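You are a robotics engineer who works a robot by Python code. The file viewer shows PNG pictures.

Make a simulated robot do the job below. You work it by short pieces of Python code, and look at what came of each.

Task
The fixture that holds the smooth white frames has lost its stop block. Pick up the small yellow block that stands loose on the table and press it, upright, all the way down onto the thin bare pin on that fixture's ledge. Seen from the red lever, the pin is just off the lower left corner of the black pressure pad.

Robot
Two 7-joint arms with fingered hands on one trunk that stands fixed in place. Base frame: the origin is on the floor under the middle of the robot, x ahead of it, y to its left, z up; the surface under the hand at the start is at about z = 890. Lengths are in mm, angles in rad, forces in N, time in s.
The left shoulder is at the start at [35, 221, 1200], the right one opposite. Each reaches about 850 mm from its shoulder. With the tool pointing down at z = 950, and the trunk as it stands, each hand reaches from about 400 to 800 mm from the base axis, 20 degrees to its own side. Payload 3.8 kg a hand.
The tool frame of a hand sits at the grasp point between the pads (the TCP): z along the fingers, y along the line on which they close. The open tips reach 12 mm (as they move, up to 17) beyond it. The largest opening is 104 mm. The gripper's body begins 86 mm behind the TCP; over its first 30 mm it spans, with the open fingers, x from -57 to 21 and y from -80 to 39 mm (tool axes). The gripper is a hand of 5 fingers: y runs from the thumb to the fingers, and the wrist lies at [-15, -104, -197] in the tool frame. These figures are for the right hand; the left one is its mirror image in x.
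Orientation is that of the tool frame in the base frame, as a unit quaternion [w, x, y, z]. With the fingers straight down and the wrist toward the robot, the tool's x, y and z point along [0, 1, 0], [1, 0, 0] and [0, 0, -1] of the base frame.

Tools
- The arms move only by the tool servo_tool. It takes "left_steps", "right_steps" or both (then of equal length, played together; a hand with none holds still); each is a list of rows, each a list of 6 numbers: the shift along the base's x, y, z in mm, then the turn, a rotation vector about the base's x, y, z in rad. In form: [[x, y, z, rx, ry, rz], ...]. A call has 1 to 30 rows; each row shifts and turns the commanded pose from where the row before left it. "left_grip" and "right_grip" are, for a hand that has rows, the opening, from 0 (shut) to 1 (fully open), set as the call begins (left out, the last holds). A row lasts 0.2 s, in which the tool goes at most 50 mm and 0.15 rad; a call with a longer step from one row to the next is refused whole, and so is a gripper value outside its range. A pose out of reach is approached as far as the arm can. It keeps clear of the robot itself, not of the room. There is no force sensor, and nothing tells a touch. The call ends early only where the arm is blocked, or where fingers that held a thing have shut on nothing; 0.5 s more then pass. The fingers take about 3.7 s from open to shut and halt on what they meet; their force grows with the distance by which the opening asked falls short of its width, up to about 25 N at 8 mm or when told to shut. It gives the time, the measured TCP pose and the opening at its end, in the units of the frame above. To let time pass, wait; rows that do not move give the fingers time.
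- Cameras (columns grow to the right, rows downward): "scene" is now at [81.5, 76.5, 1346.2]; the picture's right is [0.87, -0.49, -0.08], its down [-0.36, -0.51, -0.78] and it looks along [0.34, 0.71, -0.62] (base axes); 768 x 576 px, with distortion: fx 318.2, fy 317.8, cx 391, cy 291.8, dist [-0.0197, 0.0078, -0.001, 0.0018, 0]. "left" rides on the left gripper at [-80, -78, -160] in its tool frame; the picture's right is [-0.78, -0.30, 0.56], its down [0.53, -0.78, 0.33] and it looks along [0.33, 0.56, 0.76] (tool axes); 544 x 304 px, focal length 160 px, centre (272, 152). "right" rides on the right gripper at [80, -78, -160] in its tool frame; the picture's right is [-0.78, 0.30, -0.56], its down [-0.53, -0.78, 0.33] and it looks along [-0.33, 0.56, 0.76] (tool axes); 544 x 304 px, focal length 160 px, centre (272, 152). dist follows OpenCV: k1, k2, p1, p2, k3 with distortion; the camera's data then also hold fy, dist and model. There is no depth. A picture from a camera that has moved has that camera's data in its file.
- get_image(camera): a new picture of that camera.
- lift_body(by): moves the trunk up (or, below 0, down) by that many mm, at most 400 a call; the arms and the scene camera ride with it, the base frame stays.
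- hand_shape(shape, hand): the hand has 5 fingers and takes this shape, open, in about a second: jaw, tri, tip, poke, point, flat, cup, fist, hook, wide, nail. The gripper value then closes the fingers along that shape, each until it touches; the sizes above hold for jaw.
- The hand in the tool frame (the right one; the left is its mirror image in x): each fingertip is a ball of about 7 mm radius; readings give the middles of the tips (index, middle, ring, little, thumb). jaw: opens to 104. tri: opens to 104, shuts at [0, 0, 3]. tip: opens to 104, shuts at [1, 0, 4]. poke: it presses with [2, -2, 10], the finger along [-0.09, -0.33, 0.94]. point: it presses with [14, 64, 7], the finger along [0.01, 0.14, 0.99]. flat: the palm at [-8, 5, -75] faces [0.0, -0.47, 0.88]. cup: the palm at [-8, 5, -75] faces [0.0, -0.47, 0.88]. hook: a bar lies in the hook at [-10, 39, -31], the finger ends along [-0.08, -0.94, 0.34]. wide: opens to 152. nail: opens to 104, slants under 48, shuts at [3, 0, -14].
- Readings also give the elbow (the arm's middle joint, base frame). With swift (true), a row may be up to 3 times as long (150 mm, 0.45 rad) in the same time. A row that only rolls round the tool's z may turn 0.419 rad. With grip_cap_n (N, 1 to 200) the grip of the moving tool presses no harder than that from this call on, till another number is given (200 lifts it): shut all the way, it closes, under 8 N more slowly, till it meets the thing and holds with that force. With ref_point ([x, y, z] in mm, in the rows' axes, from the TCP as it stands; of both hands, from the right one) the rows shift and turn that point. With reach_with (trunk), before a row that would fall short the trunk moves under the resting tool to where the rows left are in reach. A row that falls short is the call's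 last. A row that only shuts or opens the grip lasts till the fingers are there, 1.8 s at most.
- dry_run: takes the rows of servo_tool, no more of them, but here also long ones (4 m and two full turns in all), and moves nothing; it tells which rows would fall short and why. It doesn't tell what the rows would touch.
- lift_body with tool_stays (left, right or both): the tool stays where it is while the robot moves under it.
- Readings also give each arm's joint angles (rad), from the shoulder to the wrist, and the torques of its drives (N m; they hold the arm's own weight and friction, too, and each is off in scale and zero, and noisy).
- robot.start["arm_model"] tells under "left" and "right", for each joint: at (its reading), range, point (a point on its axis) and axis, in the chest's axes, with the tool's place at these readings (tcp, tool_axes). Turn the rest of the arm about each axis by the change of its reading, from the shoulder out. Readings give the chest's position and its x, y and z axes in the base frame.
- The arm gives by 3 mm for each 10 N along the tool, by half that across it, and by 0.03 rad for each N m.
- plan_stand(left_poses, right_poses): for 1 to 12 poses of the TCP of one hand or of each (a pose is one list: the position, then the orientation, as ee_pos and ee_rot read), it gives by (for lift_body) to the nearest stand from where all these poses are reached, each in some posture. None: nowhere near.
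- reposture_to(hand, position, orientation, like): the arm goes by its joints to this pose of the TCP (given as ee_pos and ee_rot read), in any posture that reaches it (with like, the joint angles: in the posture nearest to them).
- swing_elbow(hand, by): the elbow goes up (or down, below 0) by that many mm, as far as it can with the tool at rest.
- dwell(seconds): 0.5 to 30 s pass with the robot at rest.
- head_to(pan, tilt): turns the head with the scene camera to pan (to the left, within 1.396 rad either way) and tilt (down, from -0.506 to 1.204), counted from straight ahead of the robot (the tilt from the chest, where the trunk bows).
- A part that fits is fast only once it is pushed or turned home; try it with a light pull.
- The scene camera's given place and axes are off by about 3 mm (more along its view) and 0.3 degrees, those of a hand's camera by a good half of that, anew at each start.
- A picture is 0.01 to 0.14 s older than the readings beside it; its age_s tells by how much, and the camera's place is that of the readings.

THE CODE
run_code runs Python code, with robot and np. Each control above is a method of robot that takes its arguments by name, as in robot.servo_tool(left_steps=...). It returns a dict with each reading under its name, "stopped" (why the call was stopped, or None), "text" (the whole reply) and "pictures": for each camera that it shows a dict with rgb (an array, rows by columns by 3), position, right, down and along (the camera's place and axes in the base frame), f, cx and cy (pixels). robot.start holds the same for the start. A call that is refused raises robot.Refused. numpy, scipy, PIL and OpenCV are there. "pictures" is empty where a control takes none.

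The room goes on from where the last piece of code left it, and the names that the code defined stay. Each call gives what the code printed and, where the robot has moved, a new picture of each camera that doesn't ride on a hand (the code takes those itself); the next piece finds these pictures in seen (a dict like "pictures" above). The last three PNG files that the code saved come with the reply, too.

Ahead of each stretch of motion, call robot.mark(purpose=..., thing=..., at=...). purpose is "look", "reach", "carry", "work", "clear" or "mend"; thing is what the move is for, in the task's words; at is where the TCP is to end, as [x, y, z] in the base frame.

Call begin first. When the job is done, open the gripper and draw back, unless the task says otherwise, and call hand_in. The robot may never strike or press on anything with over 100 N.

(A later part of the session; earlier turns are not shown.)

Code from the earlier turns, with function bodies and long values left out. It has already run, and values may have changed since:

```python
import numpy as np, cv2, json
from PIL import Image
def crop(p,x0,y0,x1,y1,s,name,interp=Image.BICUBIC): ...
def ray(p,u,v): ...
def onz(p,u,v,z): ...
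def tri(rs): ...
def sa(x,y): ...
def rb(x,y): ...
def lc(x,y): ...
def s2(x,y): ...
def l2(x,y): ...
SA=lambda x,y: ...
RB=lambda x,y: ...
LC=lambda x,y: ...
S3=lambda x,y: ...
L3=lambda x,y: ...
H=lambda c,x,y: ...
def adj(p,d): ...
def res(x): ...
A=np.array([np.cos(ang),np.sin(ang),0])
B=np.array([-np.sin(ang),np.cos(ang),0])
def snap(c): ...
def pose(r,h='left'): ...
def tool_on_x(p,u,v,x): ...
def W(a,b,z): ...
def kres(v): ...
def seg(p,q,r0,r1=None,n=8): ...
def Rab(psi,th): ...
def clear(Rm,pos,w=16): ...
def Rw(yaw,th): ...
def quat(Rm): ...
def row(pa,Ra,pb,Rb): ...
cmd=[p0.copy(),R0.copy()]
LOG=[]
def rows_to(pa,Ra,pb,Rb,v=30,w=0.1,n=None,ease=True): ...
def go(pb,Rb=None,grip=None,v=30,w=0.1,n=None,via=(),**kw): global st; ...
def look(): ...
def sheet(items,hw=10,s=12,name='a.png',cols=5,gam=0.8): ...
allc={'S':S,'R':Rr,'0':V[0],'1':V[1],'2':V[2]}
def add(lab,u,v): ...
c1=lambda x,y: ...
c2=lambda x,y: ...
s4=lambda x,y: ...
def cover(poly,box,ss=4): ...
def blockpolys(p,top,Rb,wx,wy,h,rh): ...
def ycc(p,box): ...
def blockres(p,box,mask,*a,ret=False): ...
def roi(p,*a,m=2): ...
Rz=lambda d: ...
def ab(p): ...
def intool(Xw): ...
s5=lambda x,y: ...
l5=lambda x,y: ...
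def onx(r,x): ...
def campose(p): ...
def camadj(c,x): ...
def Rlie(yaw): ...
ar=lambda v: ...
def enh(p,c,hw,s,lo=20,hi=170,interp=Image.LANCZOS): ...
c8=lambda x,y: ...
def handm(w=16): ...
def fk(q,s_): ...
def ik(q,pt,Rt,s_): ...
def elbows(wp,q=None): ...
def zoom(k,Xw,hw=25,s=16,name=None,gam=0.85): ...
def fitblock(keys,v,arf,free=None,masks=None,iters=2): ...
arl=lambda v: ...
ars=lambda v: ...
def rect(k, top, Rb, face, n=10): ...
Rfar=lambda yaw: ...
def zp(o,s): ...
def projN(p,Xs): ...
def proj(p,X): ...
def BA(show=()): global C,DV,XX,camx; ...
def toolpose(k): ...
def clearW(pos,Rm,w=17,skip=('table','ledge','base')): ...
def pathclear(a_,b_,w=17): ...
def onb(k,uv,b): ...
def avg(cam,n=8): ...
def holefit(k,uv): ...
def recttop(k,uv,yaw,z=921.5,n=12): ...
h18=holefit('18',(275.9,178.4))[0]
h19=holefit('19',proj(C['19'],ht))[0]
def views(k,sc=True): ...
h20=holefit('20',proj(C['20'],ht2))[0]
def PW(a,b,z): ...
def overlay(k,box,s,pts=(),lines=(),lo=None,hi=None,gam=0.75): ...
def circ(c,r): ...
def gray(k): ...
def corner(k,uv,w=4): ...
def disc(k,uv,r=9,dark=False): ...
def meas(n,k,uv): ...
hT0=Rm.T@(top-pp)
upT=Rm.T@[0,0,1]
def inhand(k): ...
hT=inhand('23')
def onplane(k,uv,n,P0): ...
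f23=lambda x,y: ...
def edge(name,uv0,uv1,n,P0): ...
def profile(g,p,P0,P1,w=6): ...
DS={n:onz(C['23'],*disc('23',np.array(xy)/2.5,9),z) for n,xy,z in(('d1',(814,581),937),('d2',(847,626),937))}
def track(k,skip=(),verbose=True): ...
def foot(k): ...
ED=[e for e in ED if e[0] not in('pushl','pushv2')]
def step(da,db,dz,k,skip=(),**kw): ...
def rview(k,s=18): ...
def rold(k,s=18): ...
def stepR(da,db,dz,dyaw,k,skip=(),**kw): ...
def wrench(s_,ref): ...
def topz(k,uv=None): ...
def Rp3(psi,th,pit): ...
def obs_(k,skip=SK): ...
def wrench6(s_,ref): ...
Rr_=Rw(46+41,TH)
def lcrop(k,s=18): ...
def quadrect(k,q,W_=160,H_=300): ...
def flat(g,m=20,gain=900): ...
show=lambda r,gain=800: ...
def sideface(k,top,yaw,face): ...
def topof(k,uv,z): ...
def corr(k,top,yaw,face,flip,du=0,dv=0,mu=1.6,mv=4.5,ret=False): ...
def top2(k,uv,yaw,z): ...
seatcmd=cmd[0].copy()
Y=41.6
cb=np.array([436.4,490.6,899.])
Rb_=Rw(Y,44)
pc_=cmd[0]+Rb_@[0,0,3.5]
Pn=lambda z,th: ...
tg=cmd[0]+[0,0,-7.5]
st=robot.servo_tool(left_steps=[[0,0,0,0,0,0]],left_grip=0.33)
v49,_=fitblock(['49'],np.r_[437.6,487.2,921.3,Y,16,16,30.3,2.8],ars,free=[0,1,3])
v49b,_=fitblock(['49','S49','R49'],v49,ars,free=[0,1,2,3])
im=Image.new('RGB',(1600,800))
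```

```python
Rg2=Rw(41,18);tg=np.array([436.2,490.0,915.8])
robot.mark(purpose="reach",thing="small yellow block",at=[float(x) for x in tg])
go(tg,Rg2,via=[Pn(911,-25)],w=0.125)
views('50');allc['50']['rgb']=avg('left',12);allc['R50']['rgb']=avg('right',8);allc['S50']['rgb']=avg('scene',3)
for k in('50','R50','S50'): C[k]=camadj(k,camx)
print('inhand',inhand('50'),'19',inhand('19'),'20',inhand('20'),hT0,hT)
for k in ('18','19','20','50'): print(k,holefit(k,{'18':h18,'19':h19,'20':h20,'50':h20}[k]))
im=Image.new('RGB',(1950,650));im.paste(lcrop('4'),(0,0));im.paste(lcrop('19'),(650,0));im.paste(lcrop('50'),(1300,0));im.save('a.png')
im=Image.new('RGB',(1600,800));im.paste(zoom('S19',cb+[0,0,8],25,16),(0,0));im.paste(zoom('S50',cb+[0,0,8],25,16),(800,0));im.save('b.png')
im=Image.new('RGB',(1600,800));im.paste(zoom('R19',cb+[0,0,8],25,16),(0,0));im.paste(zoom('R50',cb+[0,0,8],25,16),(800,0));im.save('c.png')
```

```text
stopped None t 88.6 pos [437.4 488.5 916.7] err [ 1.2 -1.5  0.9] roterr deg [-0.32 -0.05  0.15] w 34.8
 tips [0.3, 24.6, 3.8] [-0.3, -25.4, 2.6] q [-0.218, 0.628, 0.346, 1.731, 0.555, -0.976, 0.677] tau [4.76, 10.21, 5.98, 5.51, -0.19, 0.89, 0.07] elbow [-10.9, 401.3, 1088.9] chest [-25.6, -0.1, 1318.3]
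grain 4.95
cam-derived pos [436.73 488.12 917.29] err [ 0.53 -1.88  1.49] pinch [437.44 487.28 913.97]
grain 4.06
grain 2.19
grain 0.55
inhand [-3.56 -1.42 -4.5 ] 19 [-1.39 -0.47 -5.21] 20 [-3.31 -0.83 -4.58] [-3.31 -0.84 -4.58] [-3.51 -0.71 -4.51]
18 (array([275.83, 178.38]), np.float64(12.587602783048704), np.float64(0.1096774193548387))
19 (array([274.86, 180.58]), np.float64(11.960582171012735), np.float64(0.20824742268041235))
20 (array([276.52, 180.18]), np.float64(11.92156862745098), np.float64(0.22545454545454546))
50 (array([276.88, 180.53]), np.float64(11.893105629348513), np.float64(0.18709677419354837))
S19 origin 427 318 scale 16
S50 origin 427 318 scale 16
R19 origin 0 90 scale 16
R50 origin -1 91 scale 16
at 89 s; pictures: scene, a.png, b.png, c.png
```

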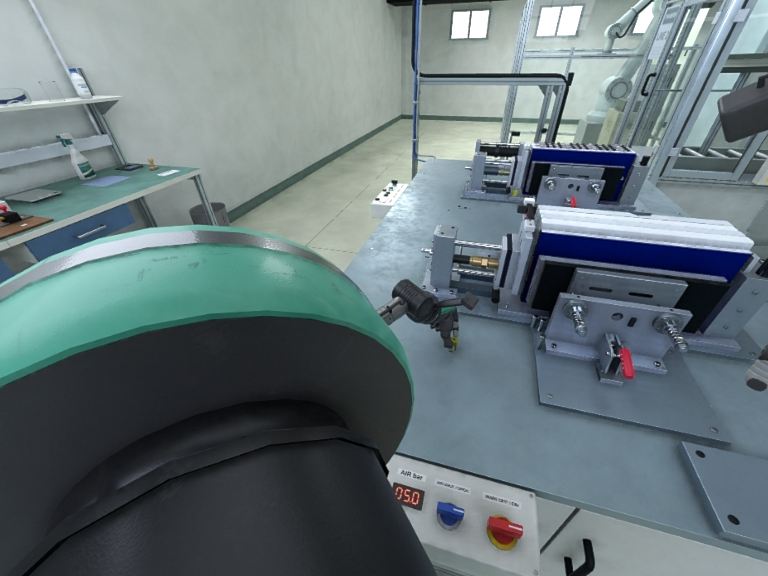

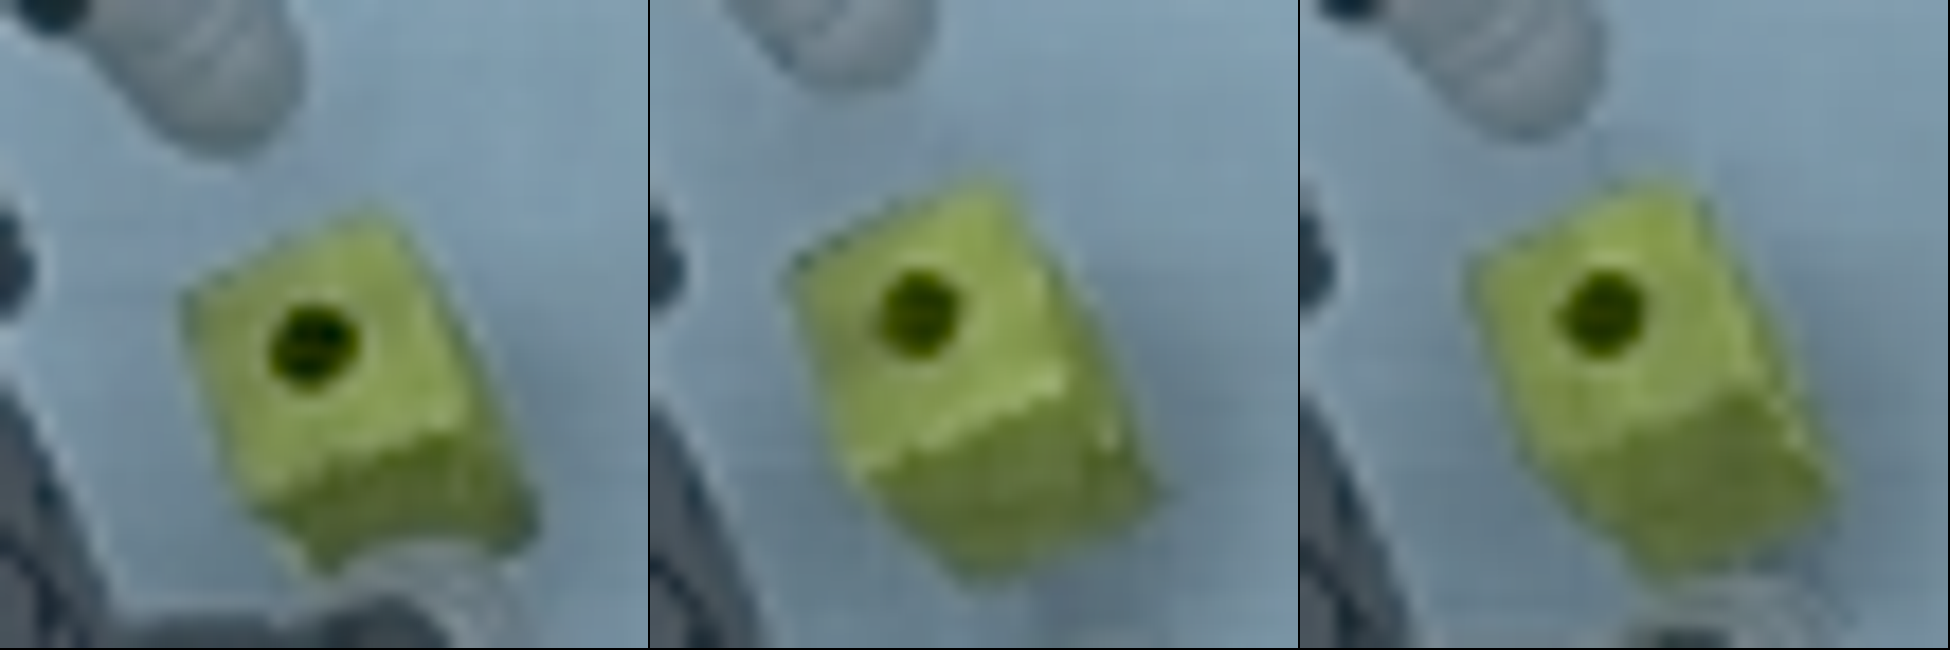

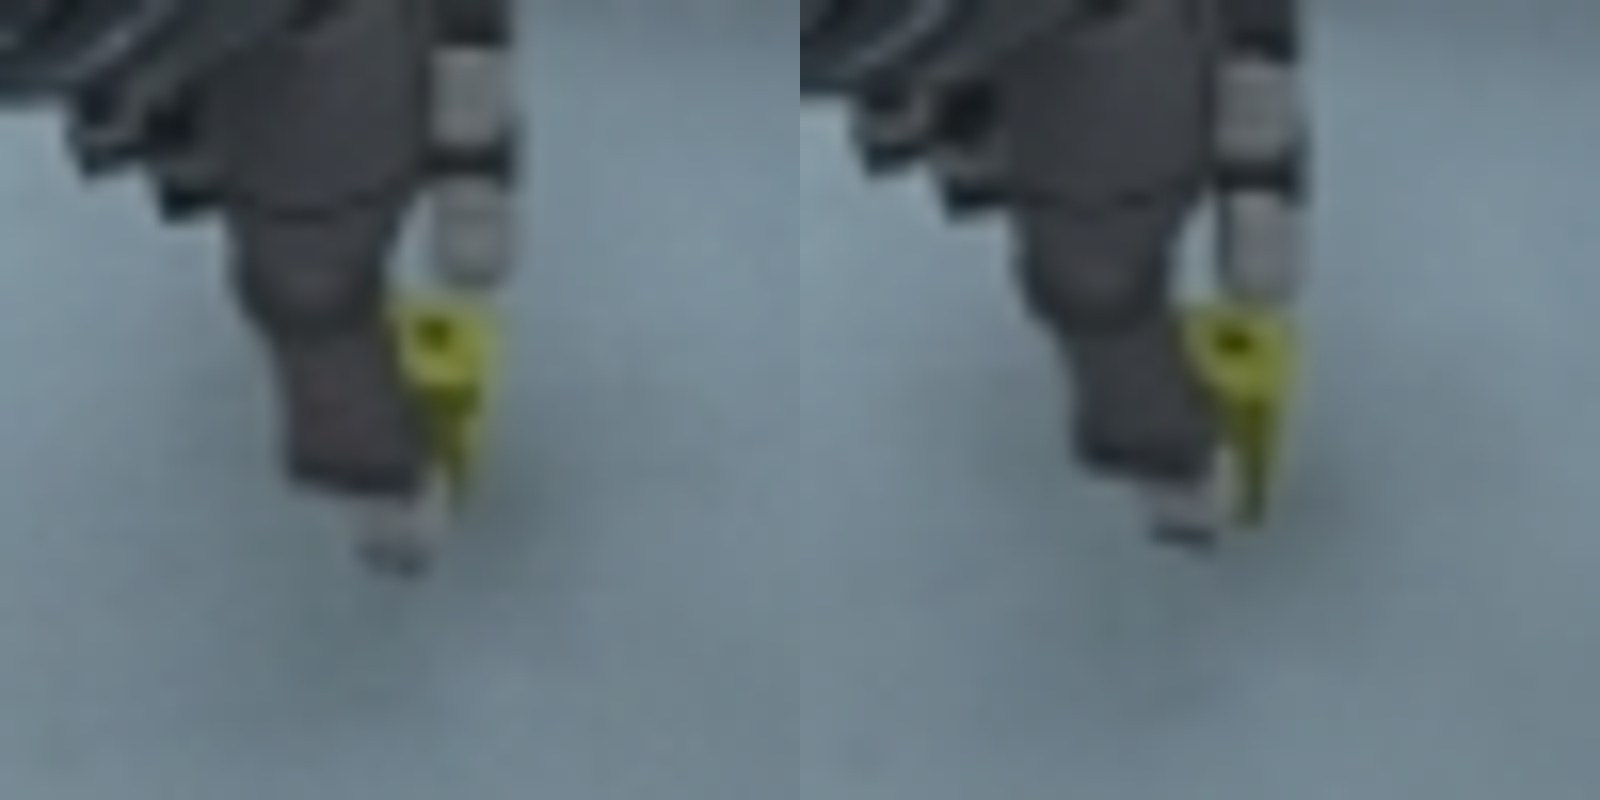

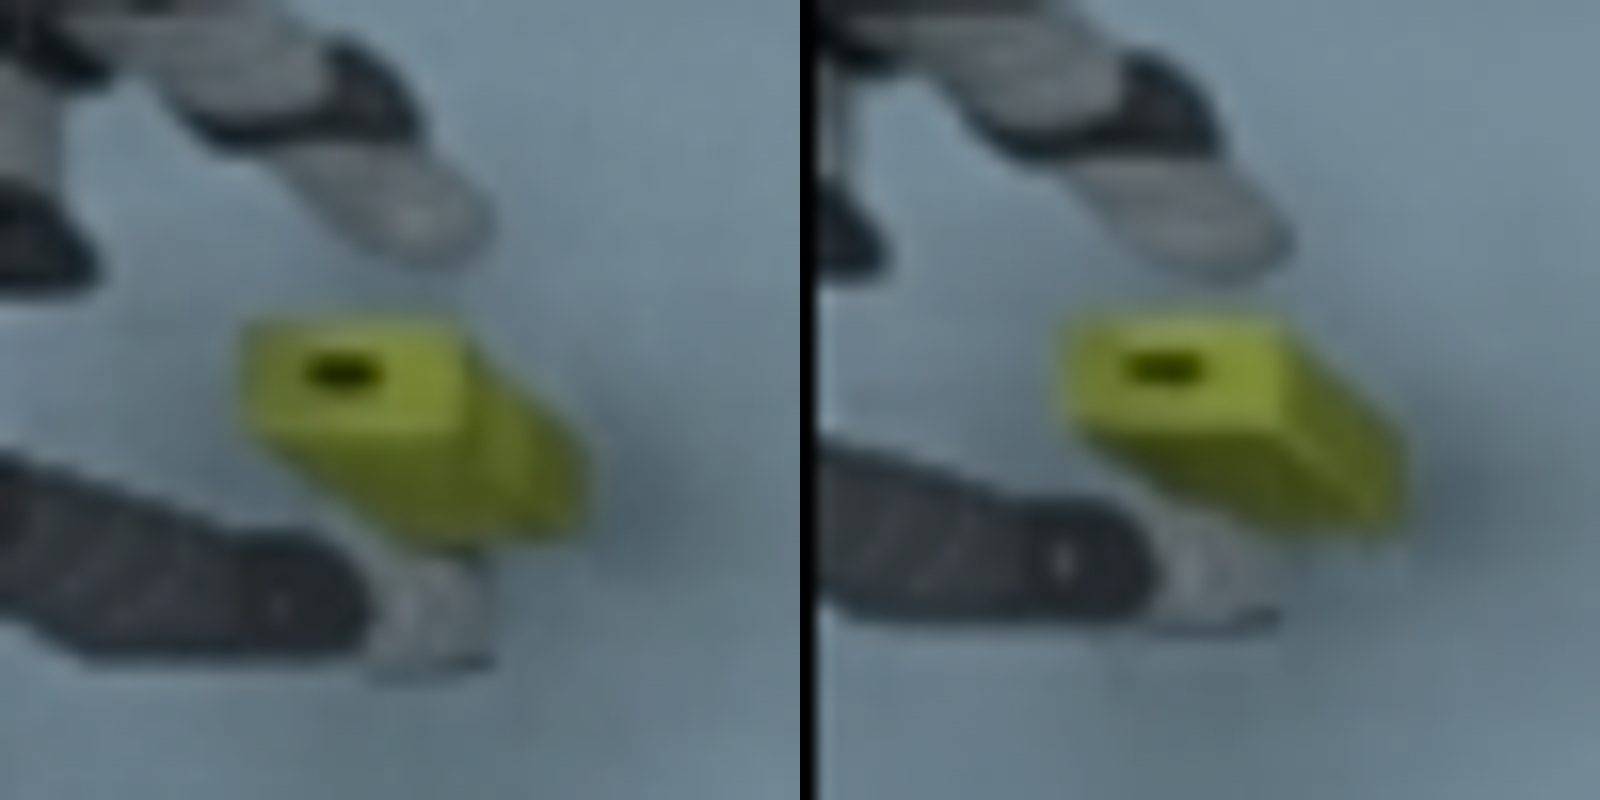

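```python
go(cmd[0]+[0,0,-1],n=1,grip=0.0,grip_cap_n=8)
if st['left_grip_width']>15:
    st=robot.servo_tool(left_steps=[[0,0,0,0,0,0]],left_grip=0.0,grip_cap_n=8);LOG.append(st);print(st['stopped'],st['time_s'],st['left_grip_width'],st['left_fingertips'][0],st['left_fingertips'][4])
views('51');ih=inhand('51');print('inhand',ih,hT)
im=Image.new('RGB',(1950,650));im.paste(lcrop('20'),(0,0));im.paste(lcrop('44'),(650,0));im.paste(lcrop('51'),(1300,0));im.save('c.png')
if 10<st['left_grip_width']<15 and np.linalg.norm(ih-hT)<1.5:
    hov=seatcmd+[0,0,23]+0.3*A+0.3*B
    wp=[tuple(cmd),(cmd[0]+[8,-5,25],cmd[1]),(hov-45*B+[0,0,3],Rr_),(hov,Rr_)]
    print([pathclear(wp[i],wp[i+1]) for i in range(3)])
    rows=rows_to(*wp[0],*wp[1],n=2,ease=False)+rows_to(*wp[1],*wp[2],v=30,w=0.11,ease=False)+[list(np.array(row(*wp[2],*wp[3]))*f) for f in (.45,.35,.2)]
    robot.mark(purpose="carry",thing="small yellow block to the pin",at=[float(x) for x in seatcmd])
    st=robot.servo_tool(left_steps=[[float(x) for x in r_] for r_ in rows]);LOG.append(st);cmd[0],cmd[1]=wp[-1]
    print(st['stopped'],st['time_s'],st['left_ee_pos'],st['left_grip_width'],st['left_joint torques'],st['left_joint angles'])
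    k='52';views(k);C[k]=track(k,());foot(k)
    overlay(k,(120,0,544,304),3,list(DS.values()),[[e[1],e[2]] for e in ED]).save('a.png');overlay(k,(245,140,320,215),13).save('b.png')
    for k in ('24','25','26','27','28','31','32','33'): foot(k)
```

```text
stopped None t 89.3 pos [437.3 488.  915.8] err [ 1.1 -2.   1. ] roterr deg [-0.17  0.    0.16] w 20.4
 tips [-0.9, 15.5, 4.1] [0.1, -19.4, 3.3] q [-0.218, 0.627, 0.342, 1.731, 0.55, -0.974, 0.679] tau [4.56, 10.41, 6.01, 5.58, -0.13, 0.81, 0.09] elbow [-11.5, 397.1, 1088.8] chest [-25.3, -0.2, 1318.3]
None 90.0 11.8 [-1.3, 10.5, 3.9] [0.1, -17.2, 3.0]
grain 2.43
cam-derived pos [436.85 487.6  916.08] err [ 0.65 -2.4   1.28] pinch [437.56 486.77 912.75]
inhand [-2.79 -2.57 -4.75] [-3.51 -0.71 -4.51]
at 90 s; pictures: scene, c.png
```

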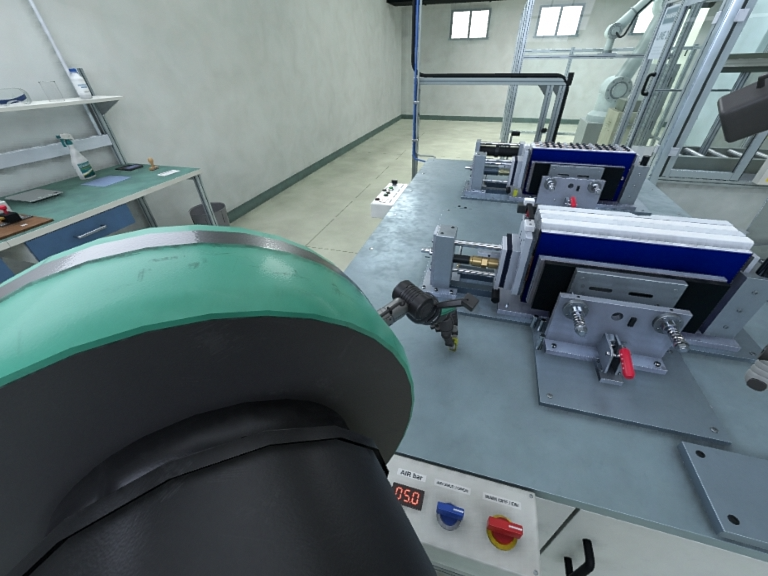

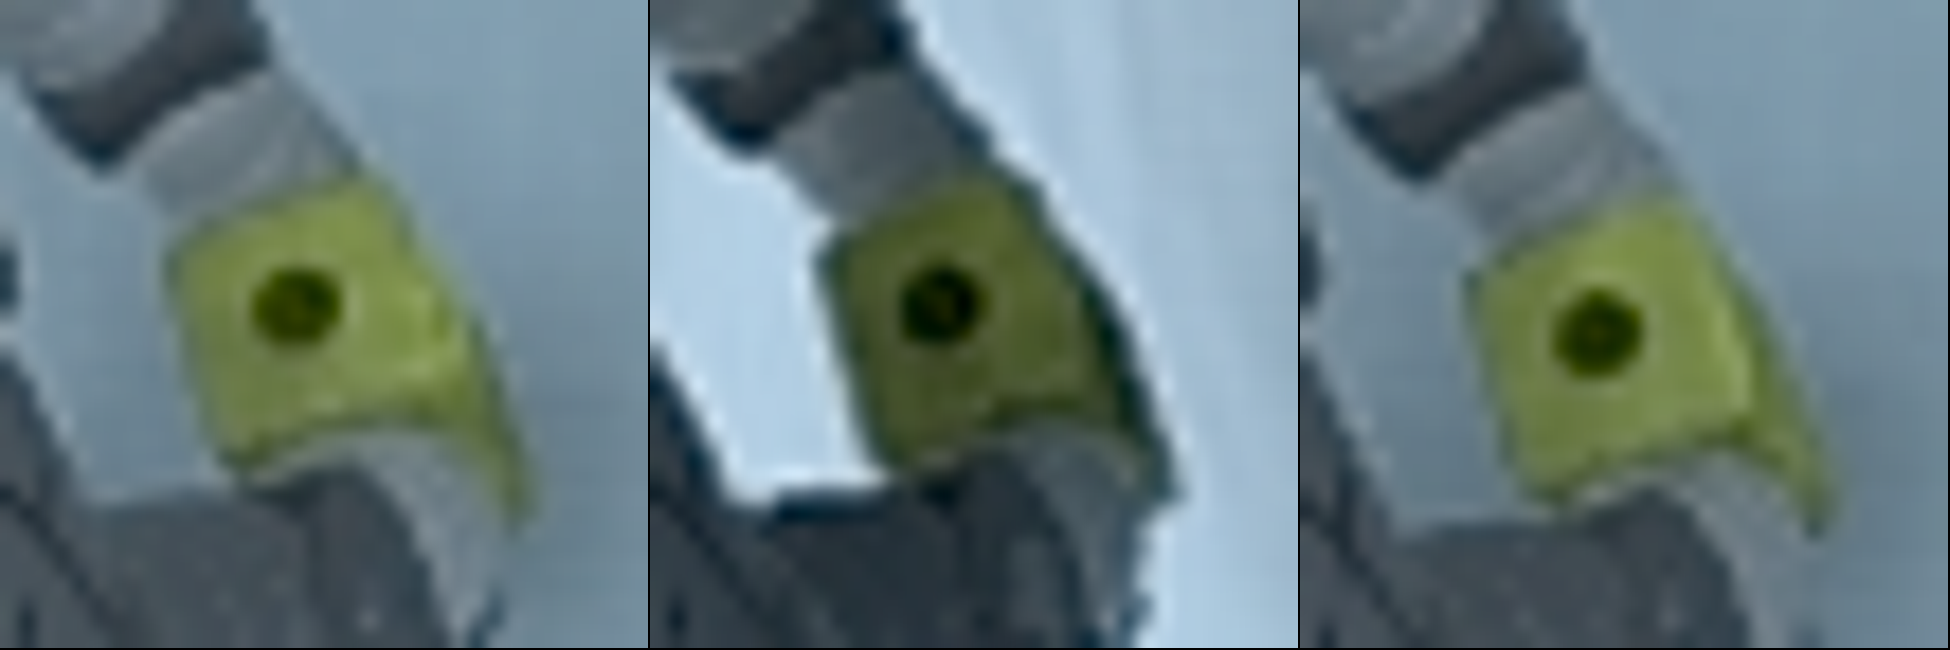

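```python
ih43=inhand('43');fT43=ih43-30.3*upT;footcmd=seatcmd+Rr_@fT43
fT=ih-30.3*upT+[0,0.5,0]
for yw in (82,84,85,87,89):
    Rt_=Rw(yw,18);sc=footcmd-Rt_@fT
    print(yw,[clearW(sc+[0,0,dz],Rt_,11) for dz in (-2,0,8,16,23)],' old',[clearW(seatcmd+[0,0,dz],Rr_,15) for dz in (0,23)])
```

```text
82 [(np.float64(1.1), 'knob'), (np.float64(1.6), 'mid'), (np.float64(1.6), 'mid'), (np.float64(1.6), 'mid'), (np.float64(1.6), 'mid')]  old [(np.float64(1.1), 'knob'), (np.float64(4.2), 'mid')]
84 [(np.float64(0.7), 'knob'), (np.float64(1.8), 'knob'), (np.float64(2.4), 'mid'), (np.float64(2.4), 'mid'), (np.float64(2.4), 'mid')]  old [(np.float64(1.1), 'knob'), (np.float64(4.2), 'mid')]
85 [(np.float64(0.4), 'knob'), (np.float64(1.6), 'knob'), (np.float64(2.8), 'mid'), (np.float64(2.8), 'mid'), (np.float64(2.8), 'mid')]  old [(np.float64(1.1), 'knob'), (np.float64(4.2), 'mid')]
87 [(np.float64(0.1), 'knob'), (np.float64(1.2), 'knob'), (np.float64(3.7), 'mid'), (np.float64(3.7), 'mid'), (np.float64(3.7), 'mid')]  old [(np.float64(1.1), 'knob'), (np.float64(4.2), 'mid')]
89 [(np.float64(-0.3), 'knob'), (np.float64(0.9), 'knob'), (np.float64(4.6), 'mid'), (np.float64(4.6), 'mid'), (np.float64(4.6), 'mid')]  old [(np.float64(1.1), 'knob'), (np.float64(4.2), 'mid')]
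at 90 s; pictures: none, as the robot has not moved
```

```python
Rr_=Rw(86,18);seat2=footcmd-Rr_@fT
hov=seat2+[0,0,23]+0.3*A+0.3*B
wp=[tuple(cmd),(cmd[0]+[8,-5,25],cmd[1]),(hov-45*B+[0,0,3],Rr_),(hov,Rr_)]
print([pathclear(wp[i],wp[i+1],12) for i in range(3)])
rows=rows_to(*wp[0],*wp[1],n=2,ease=False)+rows_to(*wp[1],*wp[2],v=30,w=0.11,ease=False)+[list(np.array(row(*wp[2],*wp[3]))*f) for f in (.4,.3,.2,.1)]
robot.mark(purpose="carry",thing="small yellow block to the pin",at=[float(x) for x in seat2])
st=robot.servo_tool(left_steps=[[float(x) for x in r_] for r_ in rows]);LOG.append(st);cmd[0],cmd[1]=wp[-1]
print(st['stopped'],st['time_s'],st['left_ee_pos'],st['left_grip_width'],st['left_joint torques'],st['left_joint angles'])
for k in ('24','25','26','27','28','31','32','33'): foot(k)
k='52';views(k);C[k]=track(k,());foot(k);ref4=np.array(st['left_joint torques'])
overlay(k,(120,0,544,304),3,list(DS.values()),[[e[1],e[2]] for e in ED]).save('a.png');overlay(k,(245,140,320,215),13).save('b.png')
im=Image.new('RGB',(1950,650));im.paste(lcrop('24'),(0,0));im.paste(lcrop('31'),(650,0));im.paste(lcrop('52'),(1300,0));im.save('c.png')
```

```text
[(np.float64(139.0), 'knob'), (np.float64(30.3), 'knob'), (np.float64(2.8), 'mid')]
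None 93.2 [638.4, 519.6, 967.7] 11.1 [15.08, 6.26, 1.89, 6.36, -0.63, 0.53, 0.12] [0.866, 0.389, -0.054, 0.74, -0.269, -1.171, 1.461]
24 foot (a,b,z) [  0.16  -0.42 938.3 ] tilt deg a,b [0.08 0.04] hole shift in hand [ 0.23 -0.06 -0.07]
25 foot (a,b,z) [  0.34   1.04 932.57] tilt deg a,b [0.08 0.09] hole shift in hand [-0.03  0.31  0.01]
26 foot (a,b,z) [  0.68   0.62 928.95] tilt deg a,b [0.11 0.07] hole shift in hand [ 0.04  0.14 -0.01]
27 foot (a,b,z) [  0.04  -1.27 921.48] tilt deg a,b [0.22 0.13] hole shift in hand [ 0.38  0.11 -0.12]
28 foot (a,b,z) [  0.35  -1.42 917.33] tilt deg a,b [ 0.03 -0.19] hole shift in hand [ 0.44 -0.18 -0.14]
31 foot (a,b,z) [  0.96  -0.46 938.03] tilt deg a,b [0.23 0.13] hole shift in hand [-0.37 -0.32  0.12]
32 foot (a,b,z) [ -0.48  -0.5  928.98] tilt deg a,b [0.15 0.17] hole shift in hand [-0.15 -0.07  0.05]
33 foot (a,b,z) [  0.37   0.69 917.25] tilt deg a,b [ 0.08 -0.07] hole shift in hand [-0.03 -0.06  0.01]
grain 2.29
cam-derived pos [636.24 519.13 968.1 ] err [-0.17 -0.55  2.39] pinch [637.32 519.05 964.78]
track [ 0.44  0.15 -0.97  0.01  0.1   0.01] {'ledge': 0.3, 'plateback1': 0.5, 'plateback2': 0.9, 'pink1': -0.5, 'pink2': -1.3, 'plateleft': -0.4, 'pinkleft': -0.4, 'pushv': 1.4, 'base': 1.3, 'brktop': -0.5, 'brkv': -1.3, 'd1u': -0.8, 'd1v': -6.4, 'd2u': 1.3, 'd2v': -0.4}
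52 foot (a,b,z) [ -1.29   1.13 942.27] tilt deg a,b [-0.03  0.15] hole shift in hand [ 0.5  -1.24 -0.17]
at 93 s; pictures: scene, a.png, b.png, c.png
```

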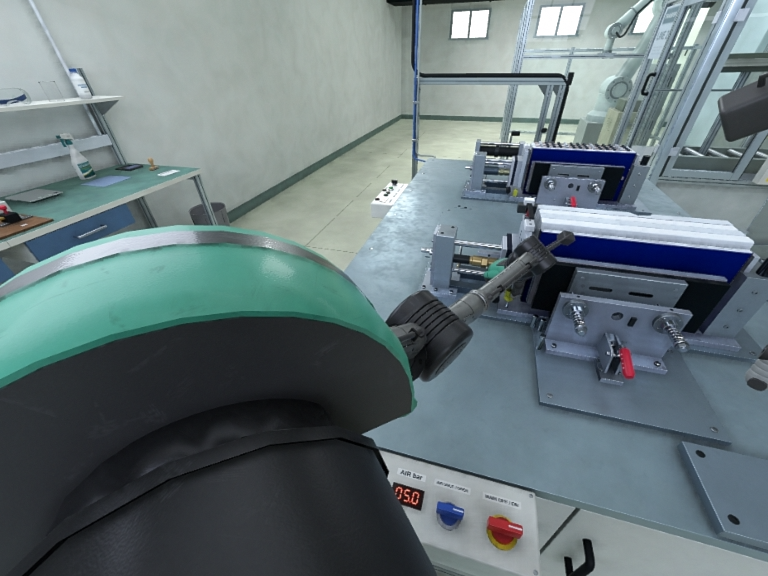

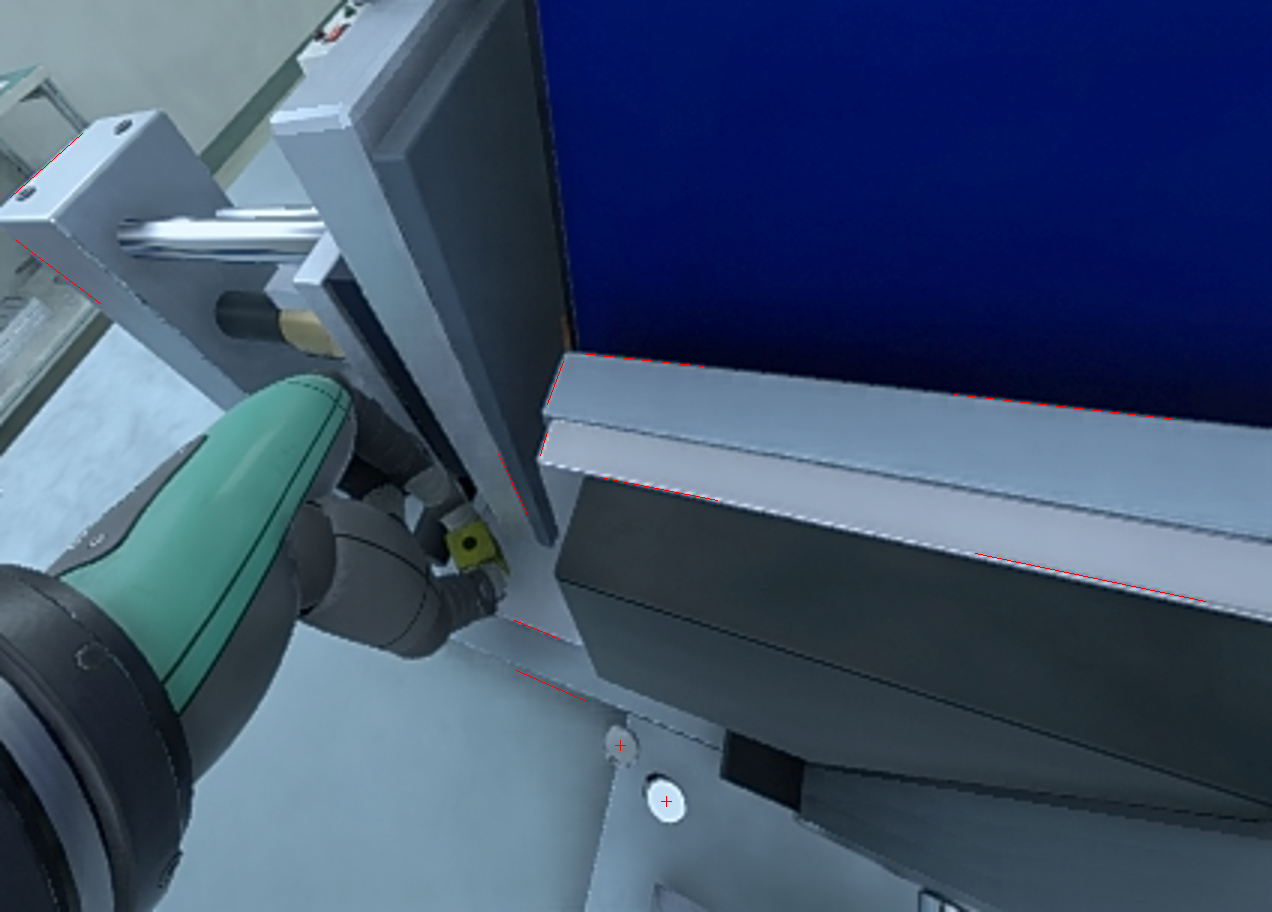

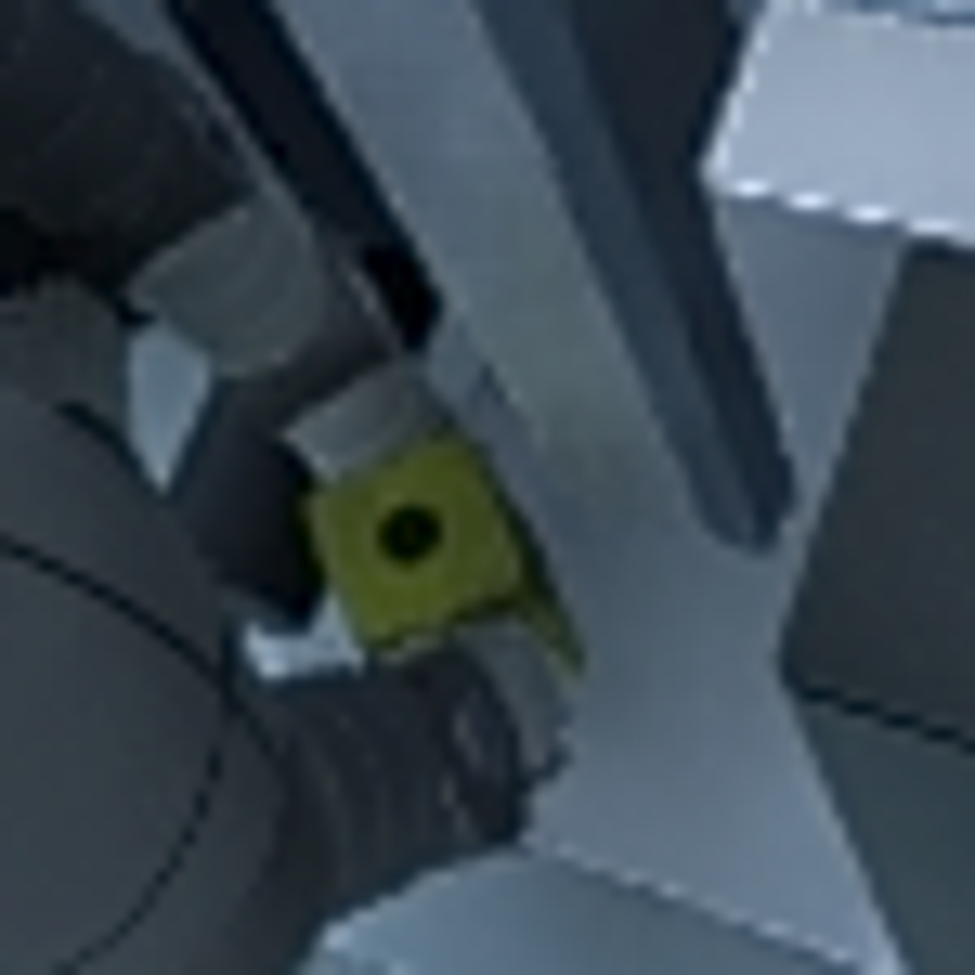

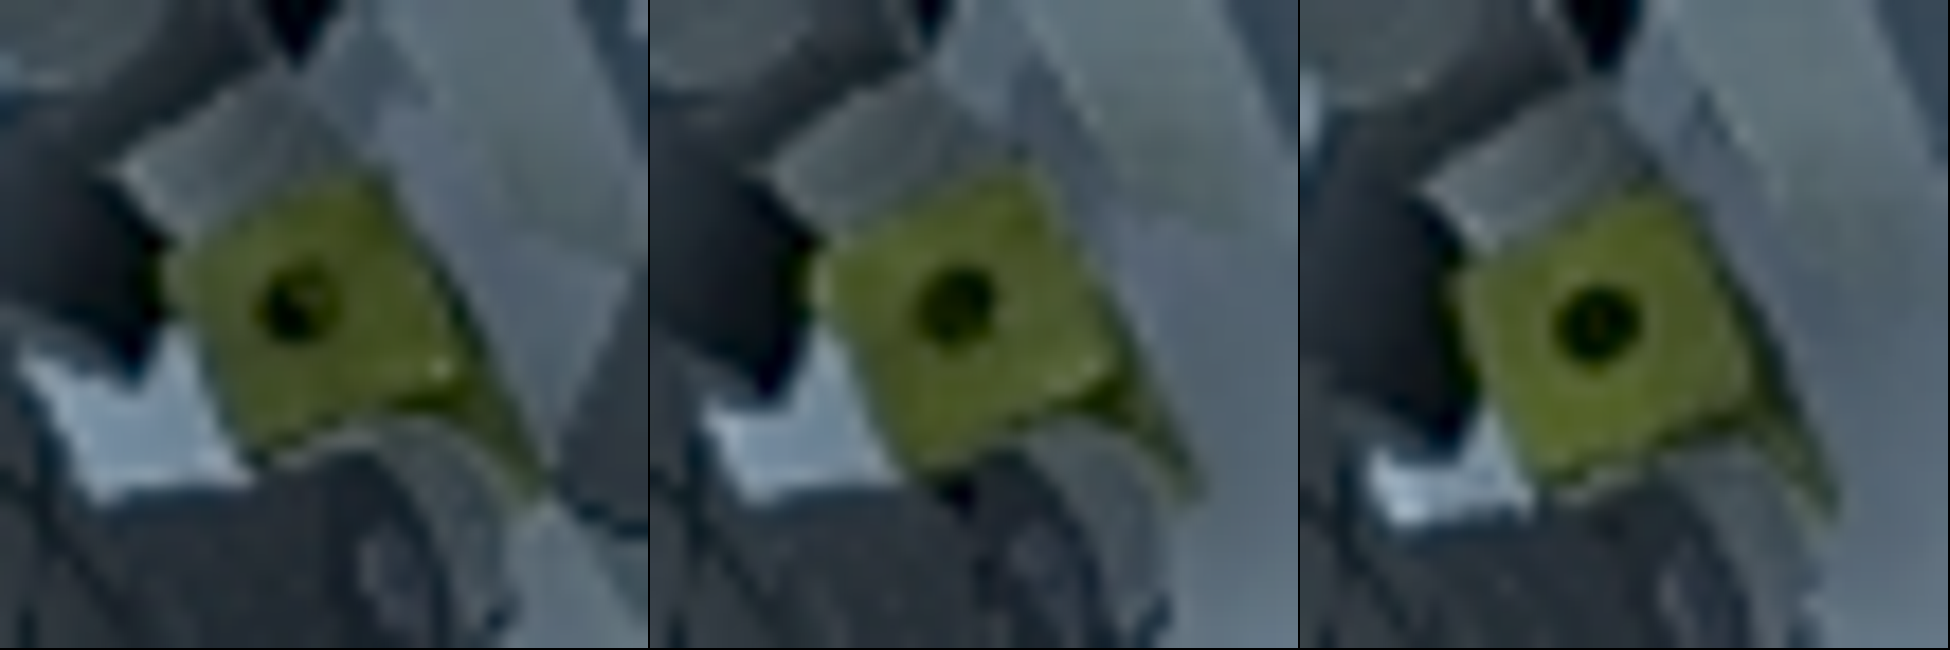

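```python
fT=inhand('52')-30.3*upT
robot.mark(purpose="carry",thing="small yellow block onto the pin",at=[float(x) for x in seat2])
f=stepR(1.4,-1.2,-6,0,'53',('d1',),n=2);print(wrench(st,ref4))
im=Image.new('RGB',(1950,650));im.paste(lcrop('31'),(0,0));im.paste(lcrop('52'),(650,0));im.paste(lcrop('53'),(1300,0));im.save('c.png')
```

```text
stopped None t 93.9 pos [639.1 516.  960.7] err [ 2.52 -1.84  0.98] roterr deg [ 0.05 -0.19 -0.05] w 11.1
 tips [-1.3, 10.5, 3.9] [-0.6, -15.2, 3.2] q [0.869, 0.382, -0.059, 0.716, -0.278, -1.152, 1.475] tau [15.66, 5.12, 2.1, 6.53, -0.62, 0.49, 0.12] elbow [239.3, 328.3, 1162.4] chest [-25.0, -0.2, 1317.9]
grain 0.84
cam-derived pos [638.47 517.57 960.64] err [ 1.88 -0.27  0.93] pinch [639.56 517.49 957.32]
track [-0.91 -0.36 -0.45  0.03  0.03  0.01] {'ledge': -0.5, 'plateback1': 0.5, 'plateback2': 1.0, 'pink1': -0.0, 'pink2': -0.8, 'plateleft': -0.0, 'pinkleft': -0.0, 'pushv': 1.5, 'base': 1.5, 'brktop': -1.7, 'brkv': -2.3, 'd2u': 0.8, 'd2v': -0.4}
53 foot (a,b,z) [  0.89   0.41 935.33] tilt deg a,b [-0.08  0.03] hole shift in hand [ 0.56 -1.28 -0.19]
[-0.55 -1.01  0.87]
at 94 s; pictures: scene, a.png, b.png, c.png
```

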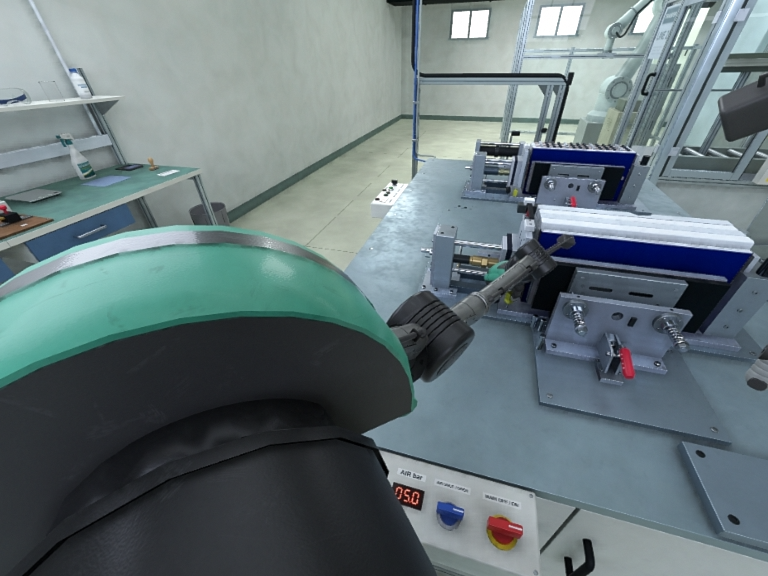

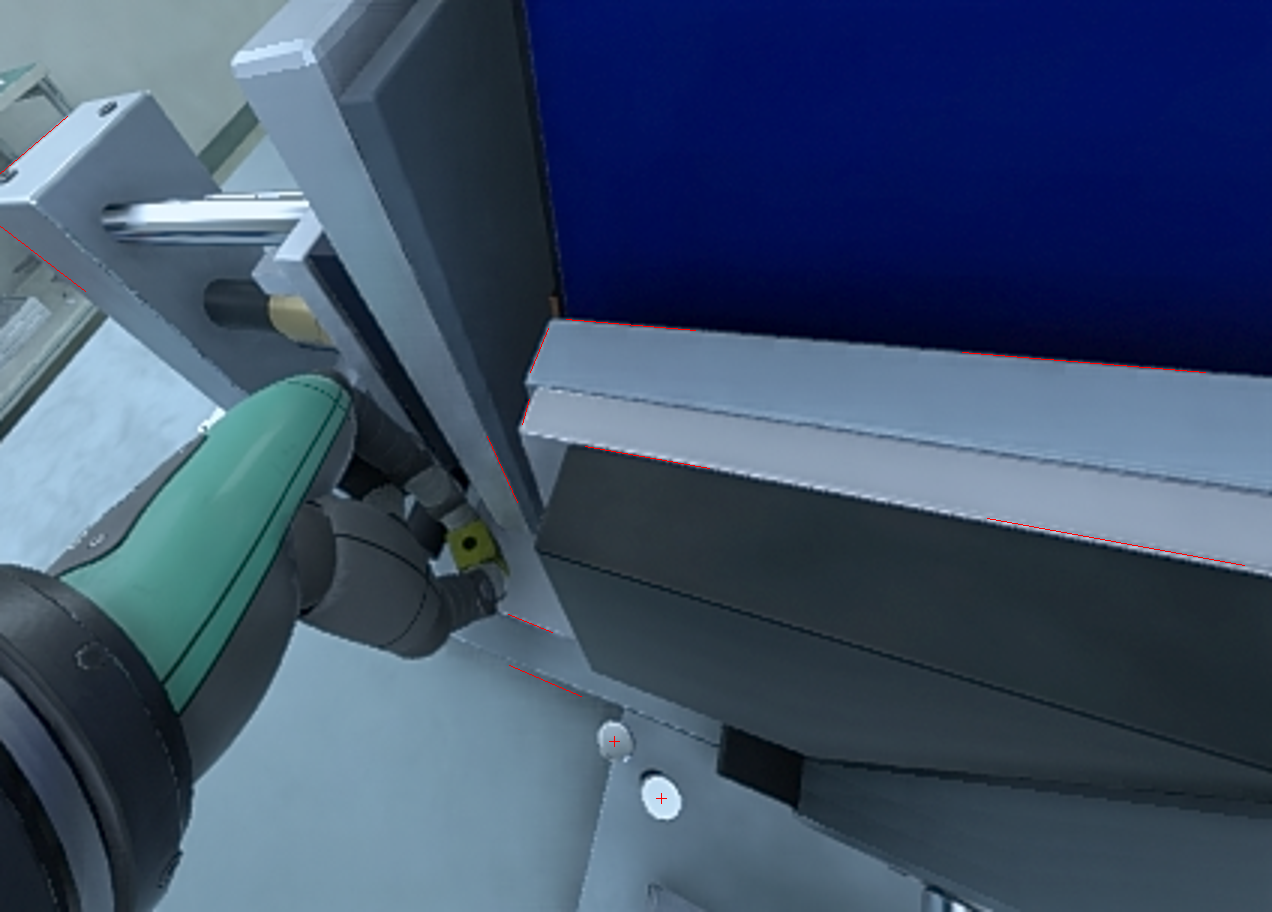

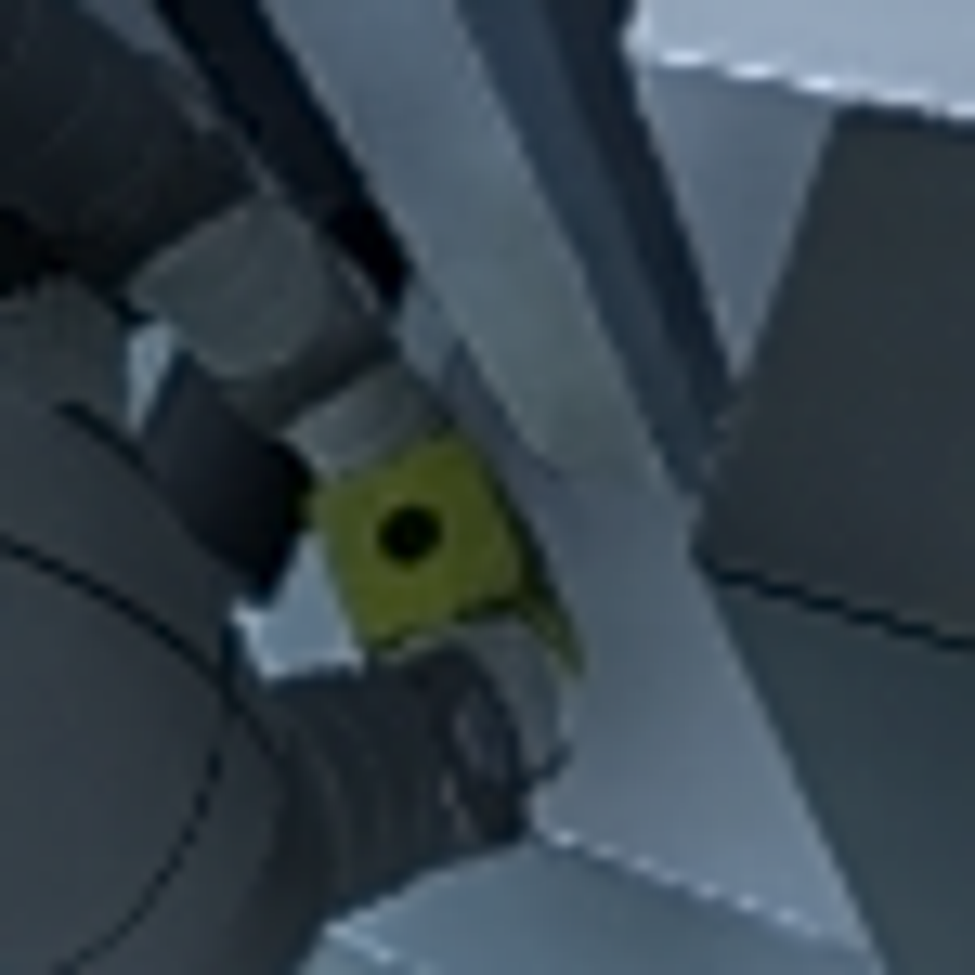

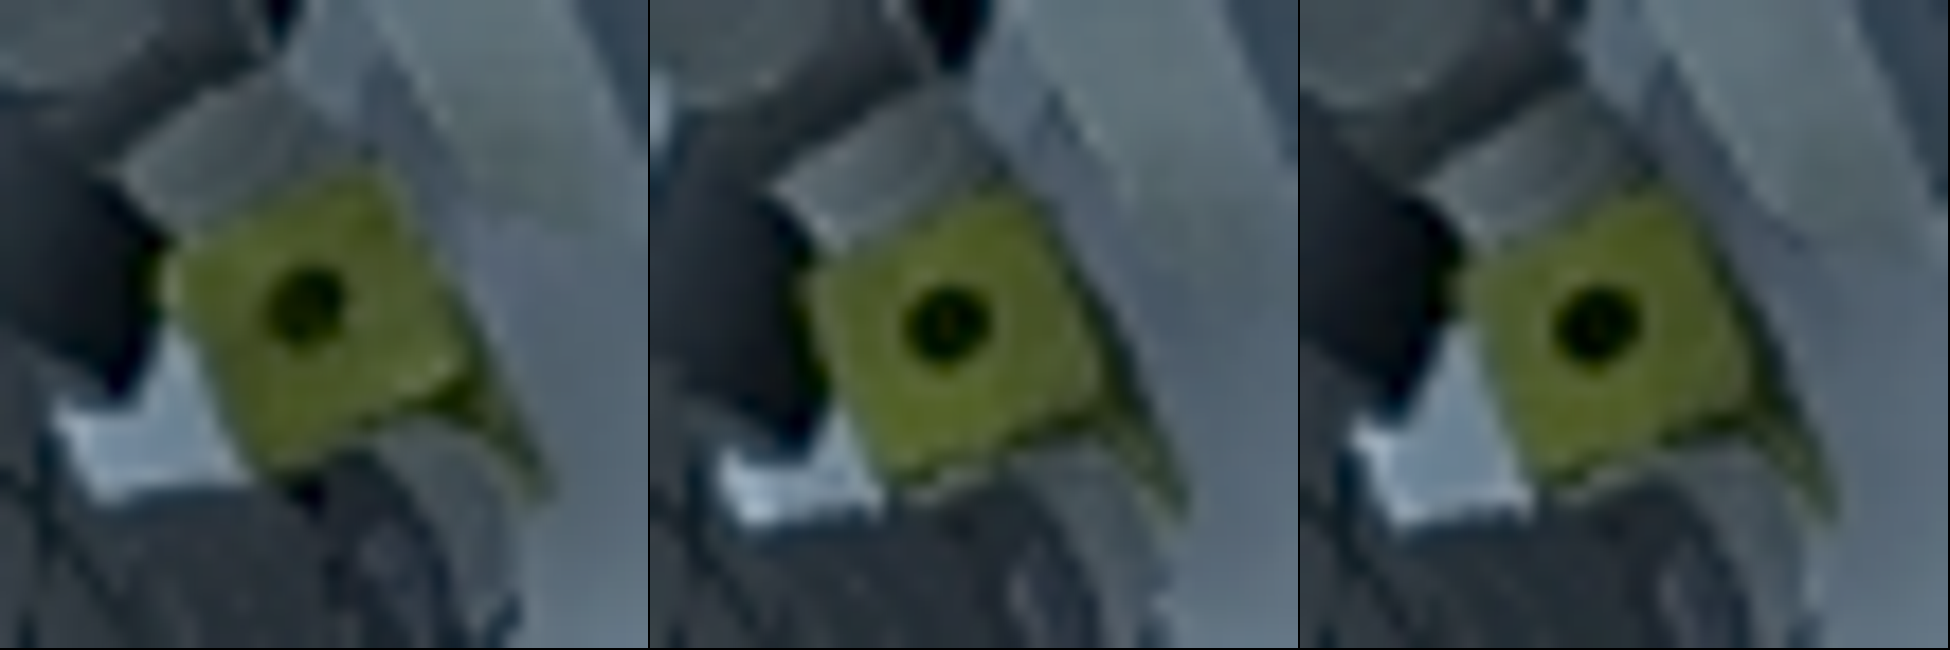

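```python
ref4=(ref4+np.array(st['left_joint torques']))/2
robot.mark(purpose="work",thing="press the yellow block down onto the pin",at=[float(x) for x in cmd[0]+[0,0,-19]])
f=stepR(-0.6,-0.2,-7,0,'54',('d1',),n=3);print(wrench(st,ref4))
im=Image.new('RGB',(1950,650));im.paste(lcrop('32'),(0,0));im.paste(lcrop('53'),(650,0));im.paste(lcrop('54'),(1300,0));im.save('c.png')
```

```text
stopped None t 95.0 pos [636.7 516.9 952.6] err [ 0.69 -1.22 -0.12] roterr deg [ 0.05 -0.19 -0.05] w 11.1
 tips [-1.3, 10.5, 3.9] [-0.6, -15.2, 3.2] q [0.862, 0.382, -0.059, 0.705, -0.279, -1.136, 1.484] tau [15.8, 5.76, 1.82, 6.74, -0.71, 0.57, 0.15] elbow [235.7, 326.9, 1162.3] chest [-25.0, -0.2, 1317.9]
grain 2.34
cam-derived pos [635.67 517.91 952.58] err [-0.35 -0.21 -0.13] pinch [636.76 517.83 949.26]
track [ 0.25 -0.7   0.54  0.06  0.02  0.08] {'ledge': -0.7, 'plateback1': -0.4, 'plateback2': 0.8, 'pink1': 0.0, 'pink2': -0.5, 'plateleft': -0.3, 'pinkleft': -0.2, 'pushv': 0.6, 'base': 1.3, 'brktop': -1.4, 'brkv': 1.4, 'd2u': 0.5, 'd2v': -0.4}
54 foot (a,b,z) [ -0.38  -0.7  928.3 ] tilt deg a,b [-0.09  0.04] hole shift in hand [ 0.55 -1.27 -0.18]
[0.06 0.07 0.71]
at 95 s; pictures: scene, a.png, b.png, c.png
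```

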